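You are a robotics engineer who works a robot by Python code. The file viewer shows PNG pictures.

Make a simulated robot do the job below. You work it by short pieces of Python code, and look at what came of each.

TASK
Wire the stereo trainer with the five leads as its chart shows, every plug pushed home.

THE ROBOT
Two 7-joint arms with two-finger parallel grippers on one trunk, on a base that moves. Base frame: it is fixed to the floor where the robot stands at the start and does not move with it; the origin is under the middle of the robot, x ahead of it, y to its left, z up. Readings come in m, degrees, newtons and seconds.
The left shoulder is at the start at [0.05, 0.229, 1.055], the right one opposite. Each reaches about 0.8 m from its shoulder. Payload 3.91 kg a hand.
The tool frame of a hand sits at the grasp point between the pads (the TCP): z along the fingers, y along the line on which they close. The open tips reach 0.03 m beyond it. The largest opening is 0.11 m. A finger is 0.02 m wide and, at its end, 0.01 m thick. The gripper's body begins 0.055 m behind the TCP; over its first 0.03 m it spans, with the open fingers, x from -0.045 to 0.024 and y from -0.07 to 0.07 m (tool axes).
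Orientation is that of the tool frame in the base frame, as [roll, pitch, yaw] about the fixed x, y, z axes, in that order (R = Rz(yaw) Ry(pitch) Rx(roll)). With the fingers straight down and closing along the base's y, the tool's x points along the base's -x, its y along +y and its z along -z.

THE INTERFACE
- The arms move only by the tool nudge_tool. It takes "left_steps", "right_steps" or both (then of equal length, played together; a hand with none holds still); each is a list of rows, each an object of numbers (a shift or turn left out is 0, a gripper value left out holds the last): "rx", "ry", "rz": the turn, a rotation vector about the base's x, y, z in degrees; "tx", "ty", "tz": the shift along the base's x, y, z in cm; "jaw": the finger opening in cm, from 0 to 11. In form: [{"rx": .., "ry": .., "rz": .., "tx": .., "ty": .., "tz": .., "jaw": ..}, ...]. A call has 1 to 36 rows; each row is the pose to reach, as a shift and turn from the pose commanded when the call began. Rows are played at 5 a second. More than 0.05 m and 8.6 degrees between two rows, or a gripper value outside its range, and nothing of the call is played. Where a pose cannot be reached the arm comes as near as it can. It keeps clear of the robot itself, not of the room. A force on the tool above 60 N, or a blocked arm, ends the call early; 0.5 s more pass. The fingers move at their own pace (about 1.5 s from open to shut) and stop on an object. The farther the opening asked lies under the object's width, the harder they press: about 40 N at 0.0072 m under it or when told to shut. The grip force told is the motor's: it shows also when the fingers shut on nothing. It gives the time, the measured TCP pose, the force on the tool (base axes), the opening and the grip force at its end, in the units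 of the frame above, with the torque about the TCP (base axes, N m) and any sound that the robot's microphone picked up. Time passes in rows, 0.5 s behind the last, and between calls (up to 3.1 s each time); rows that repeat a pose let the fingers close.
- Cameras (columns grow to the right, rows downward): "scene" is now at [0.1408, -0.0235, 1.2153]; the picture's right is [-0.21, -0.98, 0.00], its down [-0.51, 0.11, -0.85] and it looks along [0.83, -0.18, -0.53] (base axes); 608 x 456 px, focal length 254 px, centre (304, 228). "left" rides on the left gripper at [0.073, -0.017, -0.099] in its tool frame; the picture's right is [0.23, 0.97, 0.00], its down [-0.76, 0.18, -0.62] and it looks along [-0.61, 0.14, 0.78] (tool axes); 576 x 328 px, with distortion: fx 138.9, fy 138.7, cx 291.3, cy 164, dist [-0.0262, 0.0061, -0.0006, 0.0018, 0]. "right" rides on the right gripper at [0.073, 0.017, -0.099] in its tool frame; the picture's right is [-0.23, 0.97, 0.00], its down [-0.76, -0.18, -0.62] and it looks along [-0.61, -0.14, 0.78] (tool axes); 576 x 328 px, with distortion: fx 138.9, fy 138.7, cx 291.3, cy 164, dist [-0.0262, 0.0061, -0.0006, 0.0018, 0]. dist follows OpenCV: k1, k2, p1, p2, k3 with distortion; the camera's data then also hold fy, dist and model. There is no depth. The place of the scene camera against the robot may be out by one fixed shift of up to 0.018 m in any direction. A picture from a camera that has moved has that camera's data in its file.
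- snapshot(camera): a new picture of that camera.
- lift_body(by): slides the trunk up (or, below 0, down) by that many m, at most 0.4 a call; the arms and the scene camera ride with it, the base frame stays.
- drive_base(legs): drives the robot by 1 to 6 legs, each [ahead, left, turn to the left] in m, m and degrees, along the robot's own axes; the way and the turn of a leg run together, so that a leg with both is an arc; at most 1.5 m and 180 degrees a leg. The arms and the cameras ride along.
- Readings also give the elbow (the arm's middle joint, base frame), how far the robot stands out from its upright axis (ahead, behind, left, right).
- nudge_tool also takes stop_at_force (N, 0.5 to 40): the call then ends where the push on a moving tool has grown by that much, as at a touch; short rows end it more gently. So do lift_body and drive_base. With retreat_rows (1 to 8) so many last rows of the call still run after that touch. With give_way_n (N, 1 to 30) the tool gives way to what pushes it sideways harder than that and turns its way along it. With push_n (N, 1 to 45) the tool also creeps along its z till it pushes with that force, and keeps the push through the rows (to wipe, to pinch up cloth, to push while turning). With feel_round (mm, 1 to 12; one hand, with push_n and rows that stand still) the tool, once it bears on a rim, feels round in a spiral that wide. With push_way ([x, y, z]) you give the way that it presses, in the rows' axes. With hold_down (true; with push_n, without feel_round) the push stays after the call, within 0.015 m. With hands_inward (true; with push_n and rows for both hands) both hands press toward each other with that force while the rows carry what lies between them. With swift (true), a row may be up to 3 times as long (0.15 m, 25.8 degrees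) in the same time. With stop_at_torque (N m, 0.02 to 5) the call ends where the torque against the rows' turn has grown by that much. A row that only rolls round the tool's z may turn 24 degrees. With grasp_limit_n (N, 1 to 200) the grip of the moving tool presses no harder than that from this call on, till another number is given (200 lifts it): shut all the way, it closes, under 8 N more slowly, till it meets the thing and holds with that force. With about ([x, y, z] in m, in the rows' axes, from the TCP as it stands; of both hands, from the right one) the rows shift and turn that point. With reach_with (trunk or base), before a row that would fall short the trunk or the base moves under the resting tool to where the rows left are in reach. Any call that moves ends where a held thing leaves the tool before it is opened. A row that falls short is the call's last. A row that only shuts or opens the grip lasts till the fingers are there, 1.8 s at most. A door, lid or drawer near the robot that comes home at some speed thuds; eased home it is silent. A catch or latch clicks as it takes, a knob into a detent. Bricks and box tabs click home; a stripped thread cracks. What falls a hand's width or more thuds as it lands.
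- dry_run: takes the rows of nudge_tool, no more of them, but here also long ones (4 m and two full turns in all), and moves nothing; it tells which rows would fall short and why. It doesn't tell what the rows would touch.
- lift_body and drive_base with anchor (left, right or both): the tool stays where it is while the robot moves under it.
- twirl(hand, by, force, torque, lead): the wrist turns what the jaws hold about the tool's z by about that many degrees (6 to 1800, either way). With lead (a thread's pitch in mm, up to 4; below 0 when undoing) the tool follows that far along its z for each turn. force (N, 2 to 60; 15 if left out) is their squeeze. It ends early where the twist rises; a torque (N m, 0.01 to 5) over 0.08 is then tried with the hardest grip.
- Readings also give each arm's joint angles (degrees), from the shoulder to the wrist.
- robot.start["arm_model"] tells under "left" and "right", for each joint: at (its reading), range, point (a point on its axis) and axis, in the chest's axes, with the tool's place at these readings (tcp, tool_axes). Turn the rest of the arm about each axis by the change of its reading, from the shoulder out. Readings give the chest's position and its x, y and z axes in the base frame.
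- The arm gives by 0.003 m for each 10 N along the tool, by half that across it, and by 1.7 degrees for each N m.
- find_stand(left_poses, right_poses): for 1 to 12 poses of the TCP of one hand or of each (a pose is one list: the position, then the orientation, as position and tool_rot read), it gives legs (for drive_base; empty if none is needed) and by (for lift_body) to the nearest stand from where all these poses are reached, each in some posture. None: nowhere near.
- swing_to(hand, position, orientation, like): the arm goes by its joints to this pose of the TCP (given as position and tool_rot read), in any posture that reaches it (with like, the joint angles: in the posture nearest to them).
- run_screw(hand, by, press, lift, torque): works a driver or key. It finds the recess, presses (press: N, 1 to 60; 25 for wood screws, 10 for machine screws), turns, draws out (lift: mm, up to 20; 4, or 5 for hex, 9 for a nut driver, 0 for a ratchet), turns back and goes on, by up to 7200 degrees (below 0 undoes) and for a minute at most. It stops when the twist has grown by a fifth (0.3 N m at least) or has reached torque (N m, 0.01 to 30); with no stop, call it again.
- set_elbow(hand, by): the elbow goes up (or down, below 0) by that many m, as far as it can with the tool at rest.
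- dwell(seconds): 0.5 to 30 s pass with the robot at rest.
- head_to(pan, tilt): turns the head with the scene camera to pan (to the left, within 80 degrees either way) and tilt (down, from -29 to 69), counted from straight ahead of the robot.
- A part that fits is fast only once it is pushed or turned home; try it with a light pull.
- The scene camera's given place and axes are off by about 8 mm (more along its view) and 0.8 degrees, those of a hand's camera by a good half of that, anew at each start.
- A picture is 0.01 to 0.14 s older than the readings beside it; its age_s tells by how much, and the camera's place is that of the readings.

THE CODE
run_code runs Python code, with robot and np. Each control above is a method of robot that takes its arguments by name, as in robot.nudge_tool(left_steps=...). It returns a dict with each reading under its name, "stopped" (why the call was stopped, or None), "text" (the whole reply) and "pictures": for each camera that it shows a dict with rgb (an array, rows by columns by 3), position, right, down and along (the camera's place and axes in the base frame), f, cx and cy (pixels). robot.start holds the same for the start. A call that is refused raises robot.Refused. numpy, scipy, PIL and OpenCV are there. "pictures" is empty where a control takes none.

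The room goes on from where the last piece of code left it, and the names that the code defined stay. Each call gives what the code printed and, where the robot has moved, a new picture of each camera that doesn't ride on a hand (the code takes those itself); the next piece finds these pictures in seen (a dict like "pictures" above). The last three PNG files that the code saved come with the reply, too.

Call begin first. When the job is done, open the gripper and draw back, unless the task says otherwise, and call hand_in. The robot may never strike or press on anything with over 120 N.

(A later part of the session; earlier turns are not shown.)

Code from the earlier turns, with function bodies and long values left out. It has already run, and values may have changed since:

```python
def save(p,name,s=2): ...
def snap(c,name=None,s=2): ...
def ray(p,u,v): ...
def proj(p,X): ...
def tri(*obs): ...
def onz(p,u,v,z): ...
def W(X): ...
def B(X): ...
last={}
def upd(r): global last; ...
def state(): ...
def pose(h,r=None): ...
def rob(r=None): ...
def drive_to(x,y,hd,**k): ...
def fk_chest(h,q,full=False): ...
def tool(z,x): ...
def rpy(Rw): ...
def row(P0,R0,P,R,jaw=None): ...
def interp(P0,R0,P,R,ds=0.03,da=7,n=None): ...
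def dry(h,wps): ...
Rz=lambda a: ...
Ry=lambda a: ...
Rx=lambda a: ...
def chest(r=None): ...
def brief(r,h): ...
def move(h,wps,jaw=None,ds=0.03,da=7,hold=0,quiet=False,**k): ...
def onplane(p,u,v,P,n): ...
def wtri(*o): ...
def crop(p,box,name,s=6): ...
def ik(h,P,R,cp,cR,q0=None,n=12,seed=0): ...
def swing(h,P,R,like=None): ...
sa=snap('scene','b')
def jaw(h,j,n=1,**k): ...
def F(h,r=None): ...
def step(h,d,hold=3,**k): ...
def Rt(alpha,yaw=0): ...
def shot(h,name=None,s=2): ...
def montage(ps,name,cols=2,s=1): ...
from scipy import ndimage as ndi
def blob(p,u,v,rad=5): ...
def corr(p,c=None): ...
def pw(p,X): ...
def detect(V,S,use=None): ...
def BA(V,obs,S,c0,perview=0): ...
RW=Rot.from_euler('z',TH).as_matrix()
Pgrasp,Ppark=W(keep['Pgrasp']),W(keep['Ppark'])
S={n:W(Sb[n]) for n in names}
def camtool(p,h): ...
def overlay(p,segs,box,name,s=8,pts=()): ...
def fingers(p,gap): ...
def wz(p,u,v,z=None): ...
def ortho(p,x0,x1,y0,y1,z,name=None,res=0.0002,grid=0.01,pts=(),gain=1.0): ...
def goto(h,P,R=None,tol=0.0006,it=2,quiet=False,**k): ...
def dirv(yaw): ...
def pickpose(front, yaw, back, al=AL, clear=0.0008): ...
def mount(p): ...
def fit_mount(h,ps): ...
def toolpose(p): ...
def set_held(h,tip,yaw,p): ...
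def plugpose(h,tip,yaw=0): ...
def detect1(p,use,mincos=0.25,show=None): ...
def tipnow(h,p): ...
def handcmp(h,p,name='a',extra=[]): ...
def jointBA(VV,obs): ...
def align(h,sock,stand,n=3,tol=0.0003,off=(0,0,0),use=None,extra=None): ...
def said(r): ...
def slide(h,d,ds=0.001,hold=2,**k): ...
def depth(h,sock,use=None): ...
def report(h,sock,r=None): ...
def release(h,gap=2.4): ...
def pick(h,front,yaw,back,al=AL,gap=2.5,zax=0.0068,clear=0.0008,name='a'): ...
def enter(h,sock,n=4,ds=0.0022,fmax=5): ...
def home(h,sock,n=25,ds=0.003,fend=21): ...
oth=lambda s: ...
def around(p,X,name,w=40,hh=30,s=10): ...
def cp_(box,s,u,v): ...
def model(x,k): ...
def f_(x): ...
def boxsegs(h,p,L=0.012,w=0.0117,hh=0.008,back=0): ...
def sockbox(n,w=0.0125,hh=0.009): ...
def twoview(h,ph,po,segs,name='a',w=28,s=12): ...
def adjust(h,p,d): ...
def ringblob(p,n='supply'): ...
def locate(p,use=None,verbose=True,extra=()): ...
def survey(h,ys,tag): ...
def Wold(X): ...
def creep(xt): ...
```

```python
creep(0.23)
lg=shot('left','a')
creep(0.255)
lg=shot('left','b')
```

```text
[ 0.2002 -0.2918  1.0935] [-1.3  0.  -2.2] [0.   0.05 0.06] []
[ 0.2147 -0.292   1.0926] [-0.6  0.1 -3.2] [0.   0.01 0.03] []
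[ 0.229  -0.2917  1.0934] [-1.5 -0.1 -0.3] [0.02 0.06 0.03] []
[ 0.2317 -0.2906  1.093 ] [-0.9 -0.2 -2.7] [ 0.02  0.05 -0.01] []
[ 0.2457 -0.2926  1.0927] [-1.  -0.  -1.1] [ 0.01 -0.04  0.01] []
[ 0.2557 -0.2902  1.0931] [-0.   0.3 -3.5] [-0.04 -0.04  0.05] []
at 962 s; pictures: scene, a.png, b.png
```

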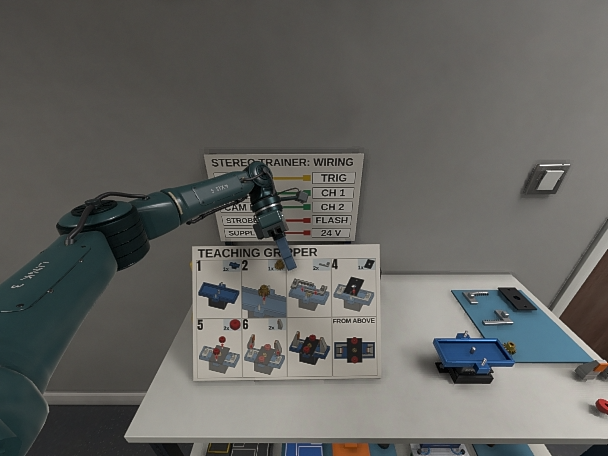

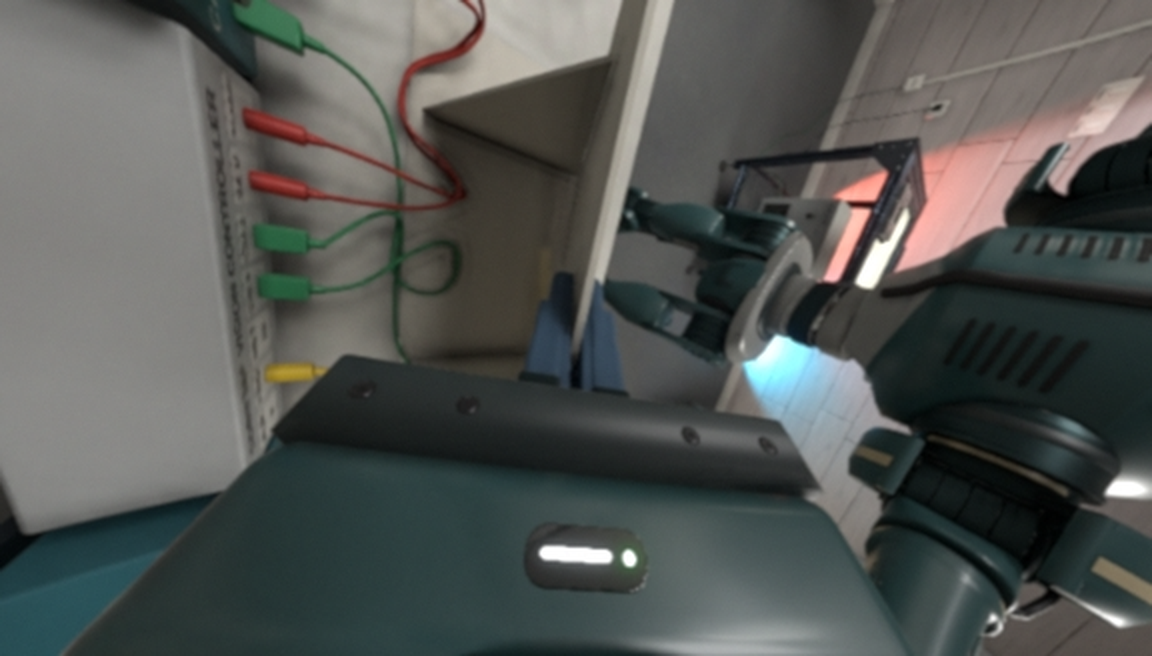

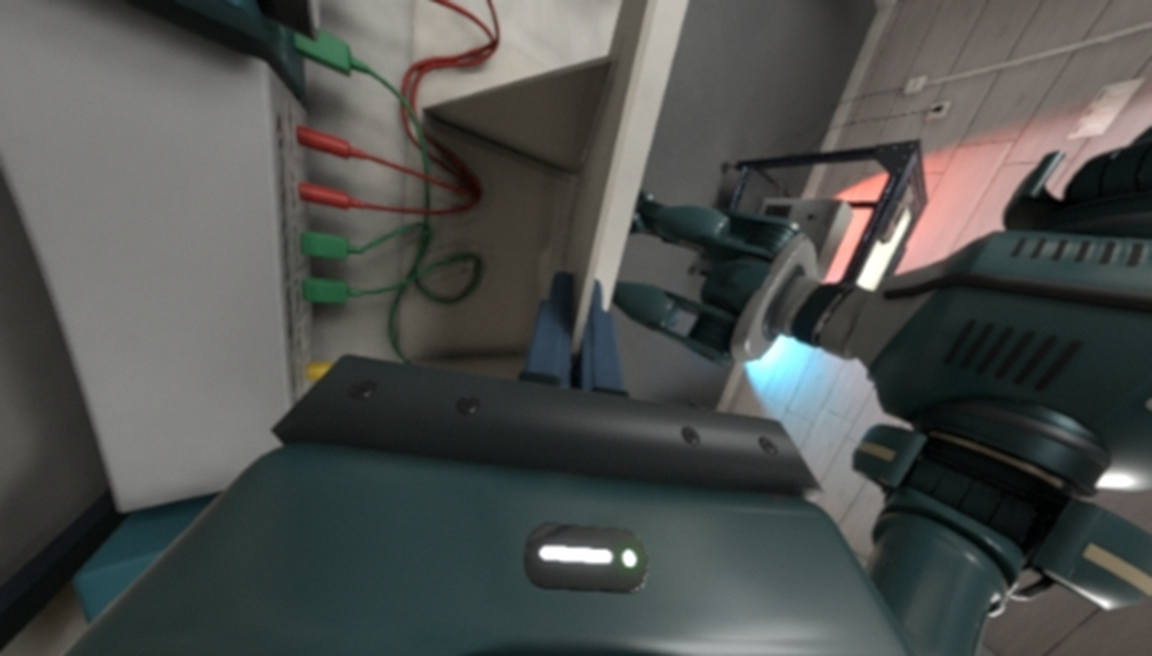

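```python
creep(0.284)
brief(state(),'left')
lg=shot('left','a')
```

```text
[ 0.27  -0.291  1.093] [-1.6  0.3 -0.3] [-0.    0.07  0.03] []
[ 0.2837 -0.2919  1.0927] [-1.1  0.  -3.1] [0.02 0.04 0.03] []
left t=967 stop: None P [ 0.2837 -0.292   1.0927] z [-0.46 -0.38 -0.8 ] x [ 0.21 -0.92  0.32] F [-1.  -0.3 -3.4] gap 0.0029 gf 40.3 q [87.2, 35.1, -87.0, 37.7, -58.3, 103.0, -52.5]
at 967 s; pictures: scene, a.png
```

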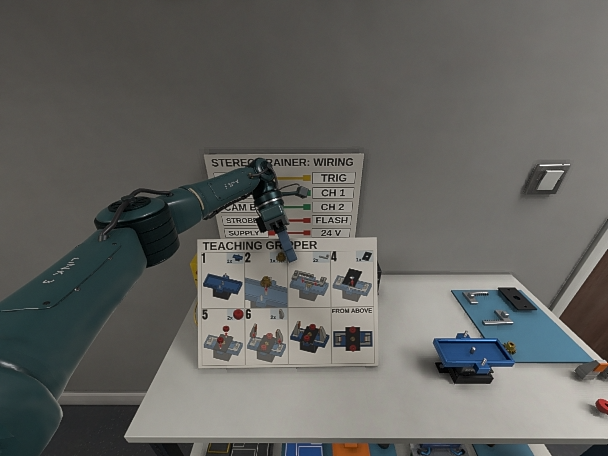

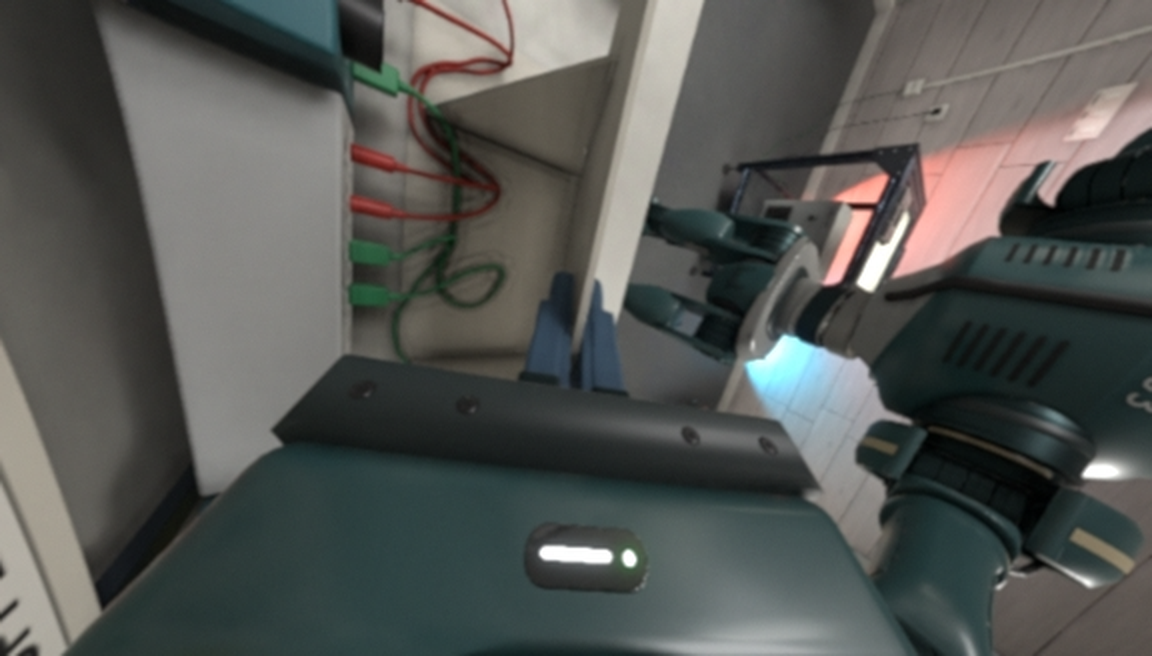

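```python
for i in range(6):
    step('left',[0,0,-0.0005],hold=4);print(pose('left')[0],F('left').round(1))
    if F('left')[2]>-0.6:break
jaw('left',1.6,4)
l_1=shot('left');upd(robot.dwell(seconds=8));brief(last,'left');l_2=shot('left')
montage([l_1['rgb'][:220,150:420],l_2['rgb'][:220,150:420]],'a',2,3)
```

```text
[ 0.2838 -0.2919  1.0927] [-0.6 -0.5 -3.6]
[ 0.2833 -0.2921  1.0925] [-1.2  0.4 -0.8]
[ 0.2832 -0.2921  1.0925] [-1.   0.4 -0. ]
left t=971 stop: None P [ 0.2832 -0.2928  1.0923] z [-0.46 -0.38 -0.8 ] x [ 0.21 -0.92  0.32] F [-0.3  0.   0.2] gap 0.0156 gf 0.1 q [87.0, 35.2, -87.0, 38.1, -58.4, 102.7, -52.4]
   >> left joints allow a turn about the tool's z of: [120.0, -230.0]
left t=979 stop: None P [ 0.2832 -0.2928  1.0923] z [-0.46 -0.38 -0.8 ] x [ 0.21 -0.92  0.32] F [ 0.   0.1 -0. ] gap 0.0156 gf 0.1 q [87.0, 35.2, -87.0, 38.1, -58.4, 102.7, -52.4]
at 979 s; pictures: scene, a.png
```

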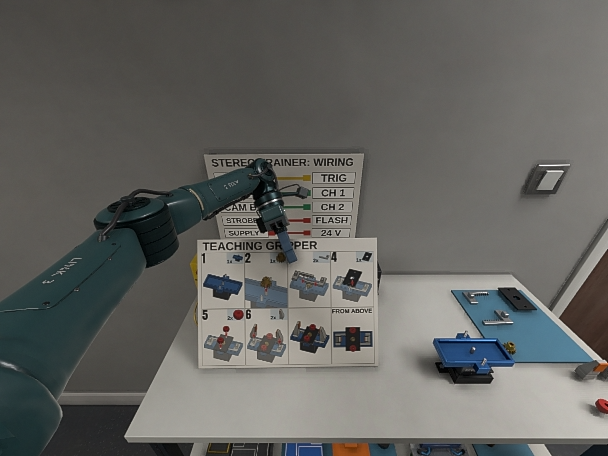

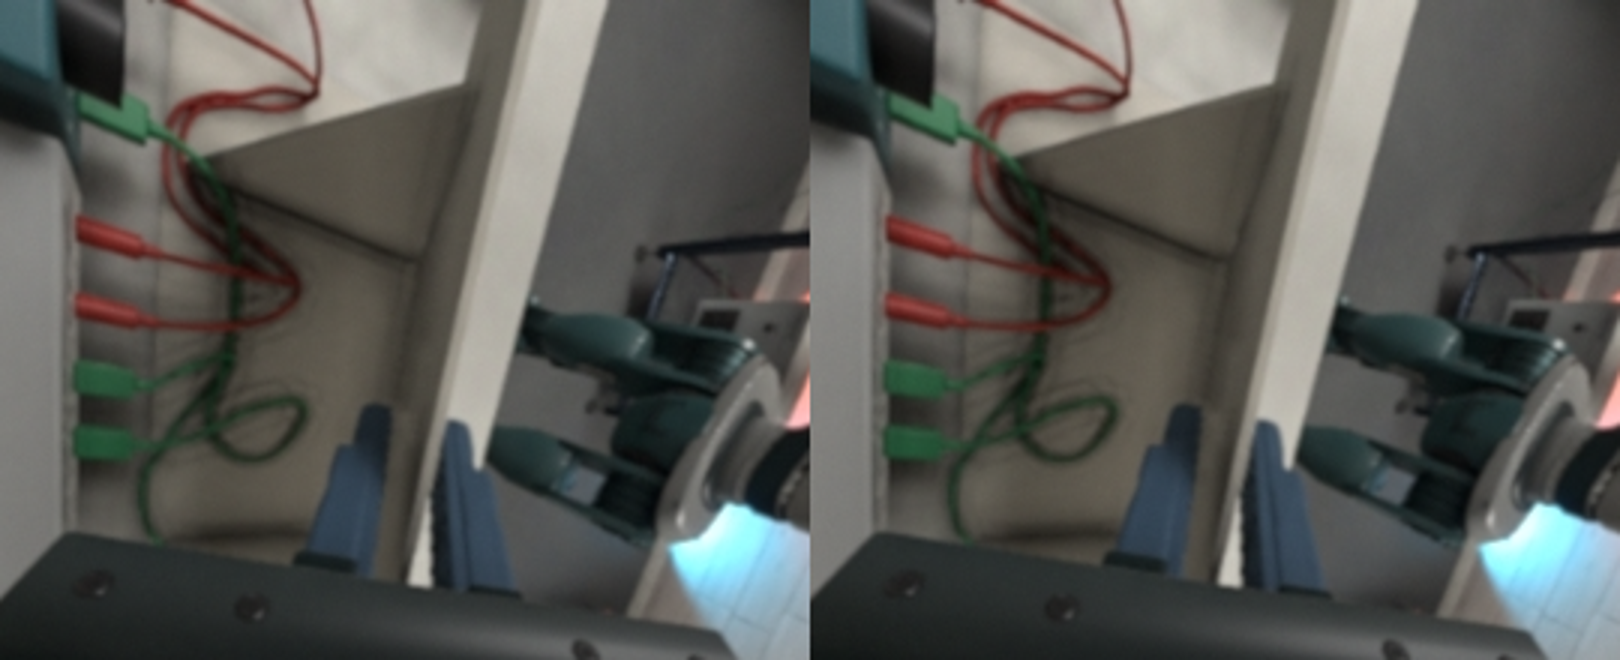

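```python
jaw('left',11,3)
P,R=pose('left')
move('left',[(P+[0,0,0.04],R),(P+[-0.005,0,0.10],R),(P+[-0.1,0,0.12],R)],stop_at_force=4)
wp=[([0.15,-0.2,1.25],Rt(20,-60)),([0.25,-0.16,1.22],Rt(35,0))]
dry('left',wp+[([0.33,-0.12,1.18],Rt(35,0))])
```

```text
left t=981 stop: None P [ 0.2832 -0.2928  1.0923] z [-0.46 -0.38 -0.8 ] x [ 0.21 -0.92  0.32] F [-0.  0.  0.] gap 0.1102 gf 0.1 q [87.0, 35.2, -87.0, 38.1, -58.4, 102.7, -52.4]
   >> left joints allow a turn about the tool's z of: [120.0, -230.0]
left t=989 stop: None P [ 0.1828 -0.2918  1.2105] z [-0.46 -0.38 -0.8 ] x [ 0.21 -0.92  0.32] F [-0.2  0.3 -0.3] gap 0.1102 gf 0.0 q [99.5, 52.7, -85.5, 77.7, -49.5, 100.6, -25.3]
   >> left joints allow a turn about the tool's z of: [150.0, -220.0]
every row is in reach
at 989 s; pictures: scene
```

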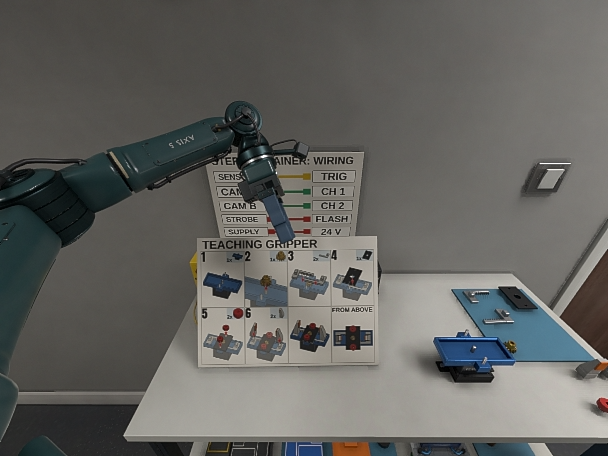

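```python
move('left',wp+[([0.325,-0.12,1.17],Rt(35,0))],hold=2,stop_at_force=4)
state();f1=shot('left')
r=dry('left',[([0.325,-0.40,1.17],Rt(35,-15))])
if 'every row' in r['text']:
    move('left',[([0.325,-0.40,1.17],Rt(35,-15))],hold=2,stop_at_force=4)
state();f2=shot('left')
ims=[ortho(p_,0.27,0.40,y0,y0+0.32,S['ch1'][2],None,res=0.00025,grid=0.02,gain=1.3) for p_,y0 in[(f1,-0.30),(f2,-0.56)]]
montage([i[:519,:1279] for i in ims],'a',1)
```

```text
left t=1002 stop: None P [ 0.3278 -0.1214  1.1732] z [ 0.57 -0.   -0.82] x [ 0.82 -0.    0.57] F [ 0.7  0.1 -0. ] gap 0.1102 gf 0.0 q [100.4, 73.8, -91.3, 96.1, -111.6, 74.3, 48.3]
   >> left joints allow a turn about the tool's z of: [220.0, -120.0]
every row is in reach
left t=1015 stop: None P [ 0.3235 -0.3989  1.1692] z [ 0.56 -0.15 -0.82] x [ 0.79 -0.21  0.58] F [ 0.4 -0.1  0. ] gap 0.1102 gf 0.1 q [98.1, 35.6, -91.8, 80.3, -113.1, 73.8, 57.4]
   >> left joints allow a turn about the tool's z of: [230.0, -120.0]
at 1015 s; pictures: scene, a.png
```

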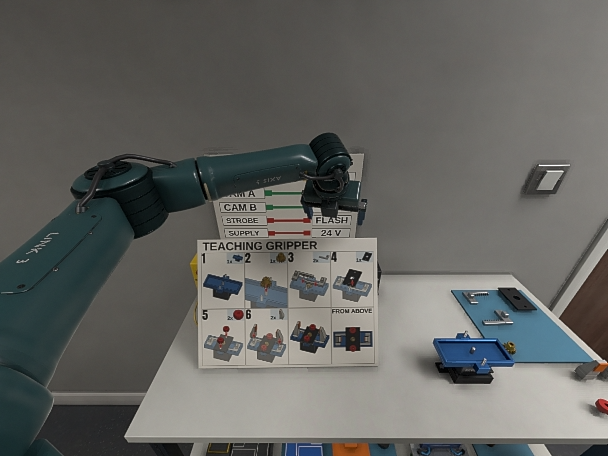

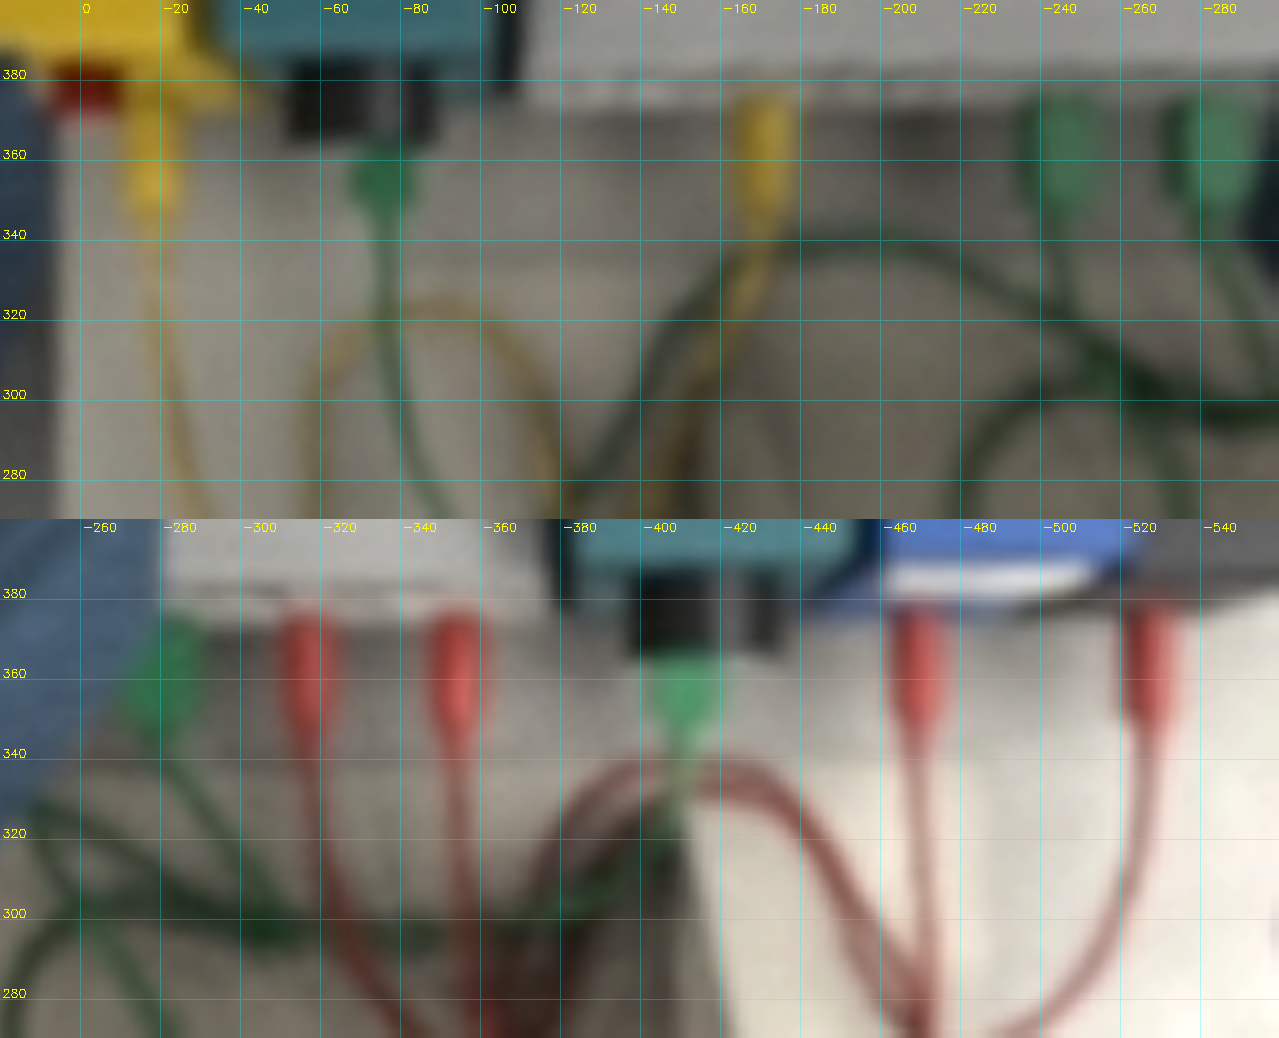

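```python
move('left',[([0.25,-0.30,1.24],Rt(35,-15)),([0.08,-0.10,1.24],Rt(30,-40))])
jaw('right',11,2)
sE1=shot('scene');upd(robot.dwell(seconds=25));sE2=shot('scene','a')
print('image change',np.abs(ndi.gaussian_filter(sE1['rgb'][230:380,180:400].astype(float)-sE2['rgb'][230:380,180:400],(1,1,0))).max())
for n,a,b,z in[('BL',(190,387.5),(198,367.5),0.846),('BR',(383,390),(378,366),0.846),('TL',(190.3,250.7),(197.5,239.5),1.107),('TR',(384,250.7),(377.5,238),1.107)]:
    sa['cam']='scene';print(n,wz(sa,*a,z),wz(sE2,*b,z))
drive_to(-0.52,-0.33,-24)
brief(last,'left');brief(last,'right')
```

```text
left t=1018 stop: None P [ 0.0826 -0.0989  1.2376] z [ 0.38 -0.33 -0.86] x [ 0.66 -0.56  0.5 ] F [-0.1 -0.3  0.6] gap 0.1102 gf 0.1 q [114.8, 106.5, -76.8, 132.7, -75.7, 92.1, 13.3]
   >> left joints allow a turn about the tool's z of: [180.0, -160.0]
right t=1019 stop: None P [-0.1708 -0.8656  1.1478] z [ 0.67 -0.06 -0.74] x [ 0.74 -0.06  0.67] F [0.1 0.3 0. ] gap 0.1099 gf 0.1 q [54.7, 111.8, -58.4, 125.5, -77.4, 39.3, -5.1]
   >> right joints allow a turn about the tool's z of: [280.0, -170.0]
image change 4.77803910488245
BL [ 0.1597 -0.0851  0.846 ] [ 0.1388 -0.0856  0.846 ]
BR [ 0.1658 -0.5066  0.846 ] [ 0.1493 -0.5093  0.846 ]
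TL [ 0.3075 -0.0827  1.107 ] [ 0.2882 -0.0823  1.107 ]
TR [ 0.3189 -0.5053  1.107 ] [ 0.3017 -0.5062  1.107 ]
drive None (array([-0.5161, -0.3277]), np.float64(-24.35))
left t=1046 stop: None P [-0.0829 -0.0985  1.2381] z [ 0.38 -0.32 -0.87] x [ 0.66 -0.56  0.5 ] F [ 1.  -1.6  0.6] gap 0.1102 gf 0.1 q [114.8, 106.3, -76.7, 132.6, -75.6, 92.2, 13.5]
right t=1046 stop: None P [-0.3352 -0.8654  1.1482] z [ 0.67 -0.06 -0.74] x [ 0.74 -0.06  0.67] F [0.3 0.1 0.1] gap 0.1099 gf 0.1 q [54.7, 111.8, -58.4, 125.5, -77.4, 39.3, -5.1]
at 1046 s; pictures: scene, a.png
```

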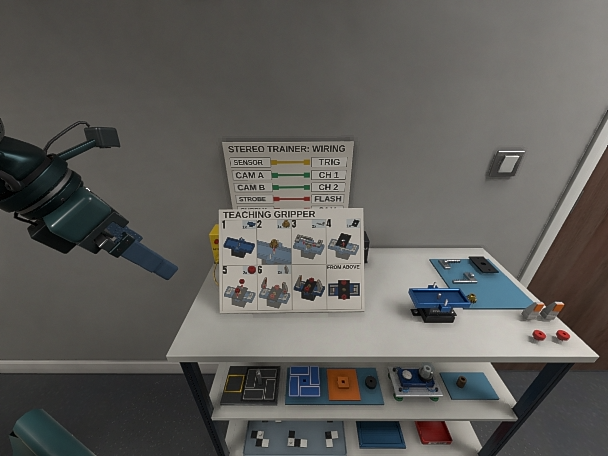

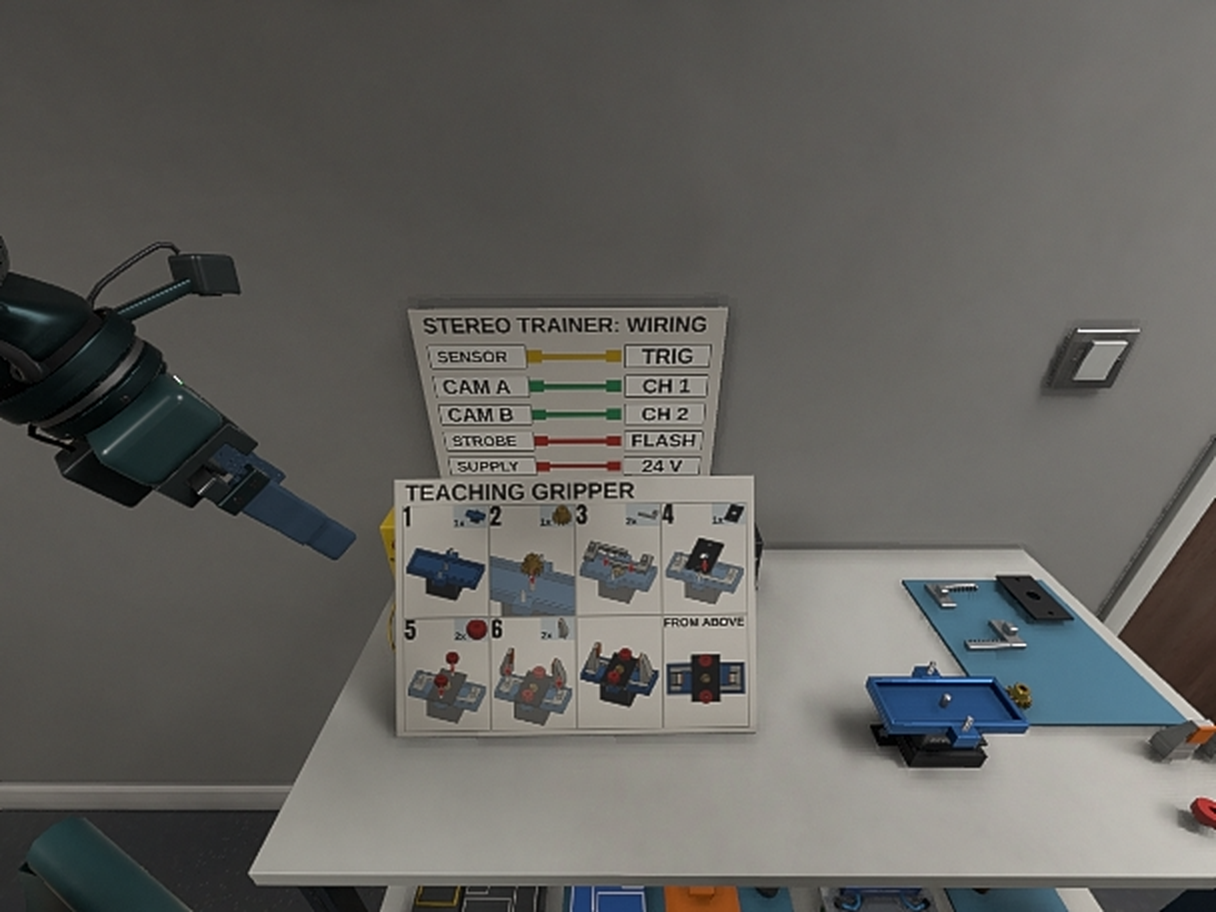

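Request:
hand_in()

```text
Handed in.
```

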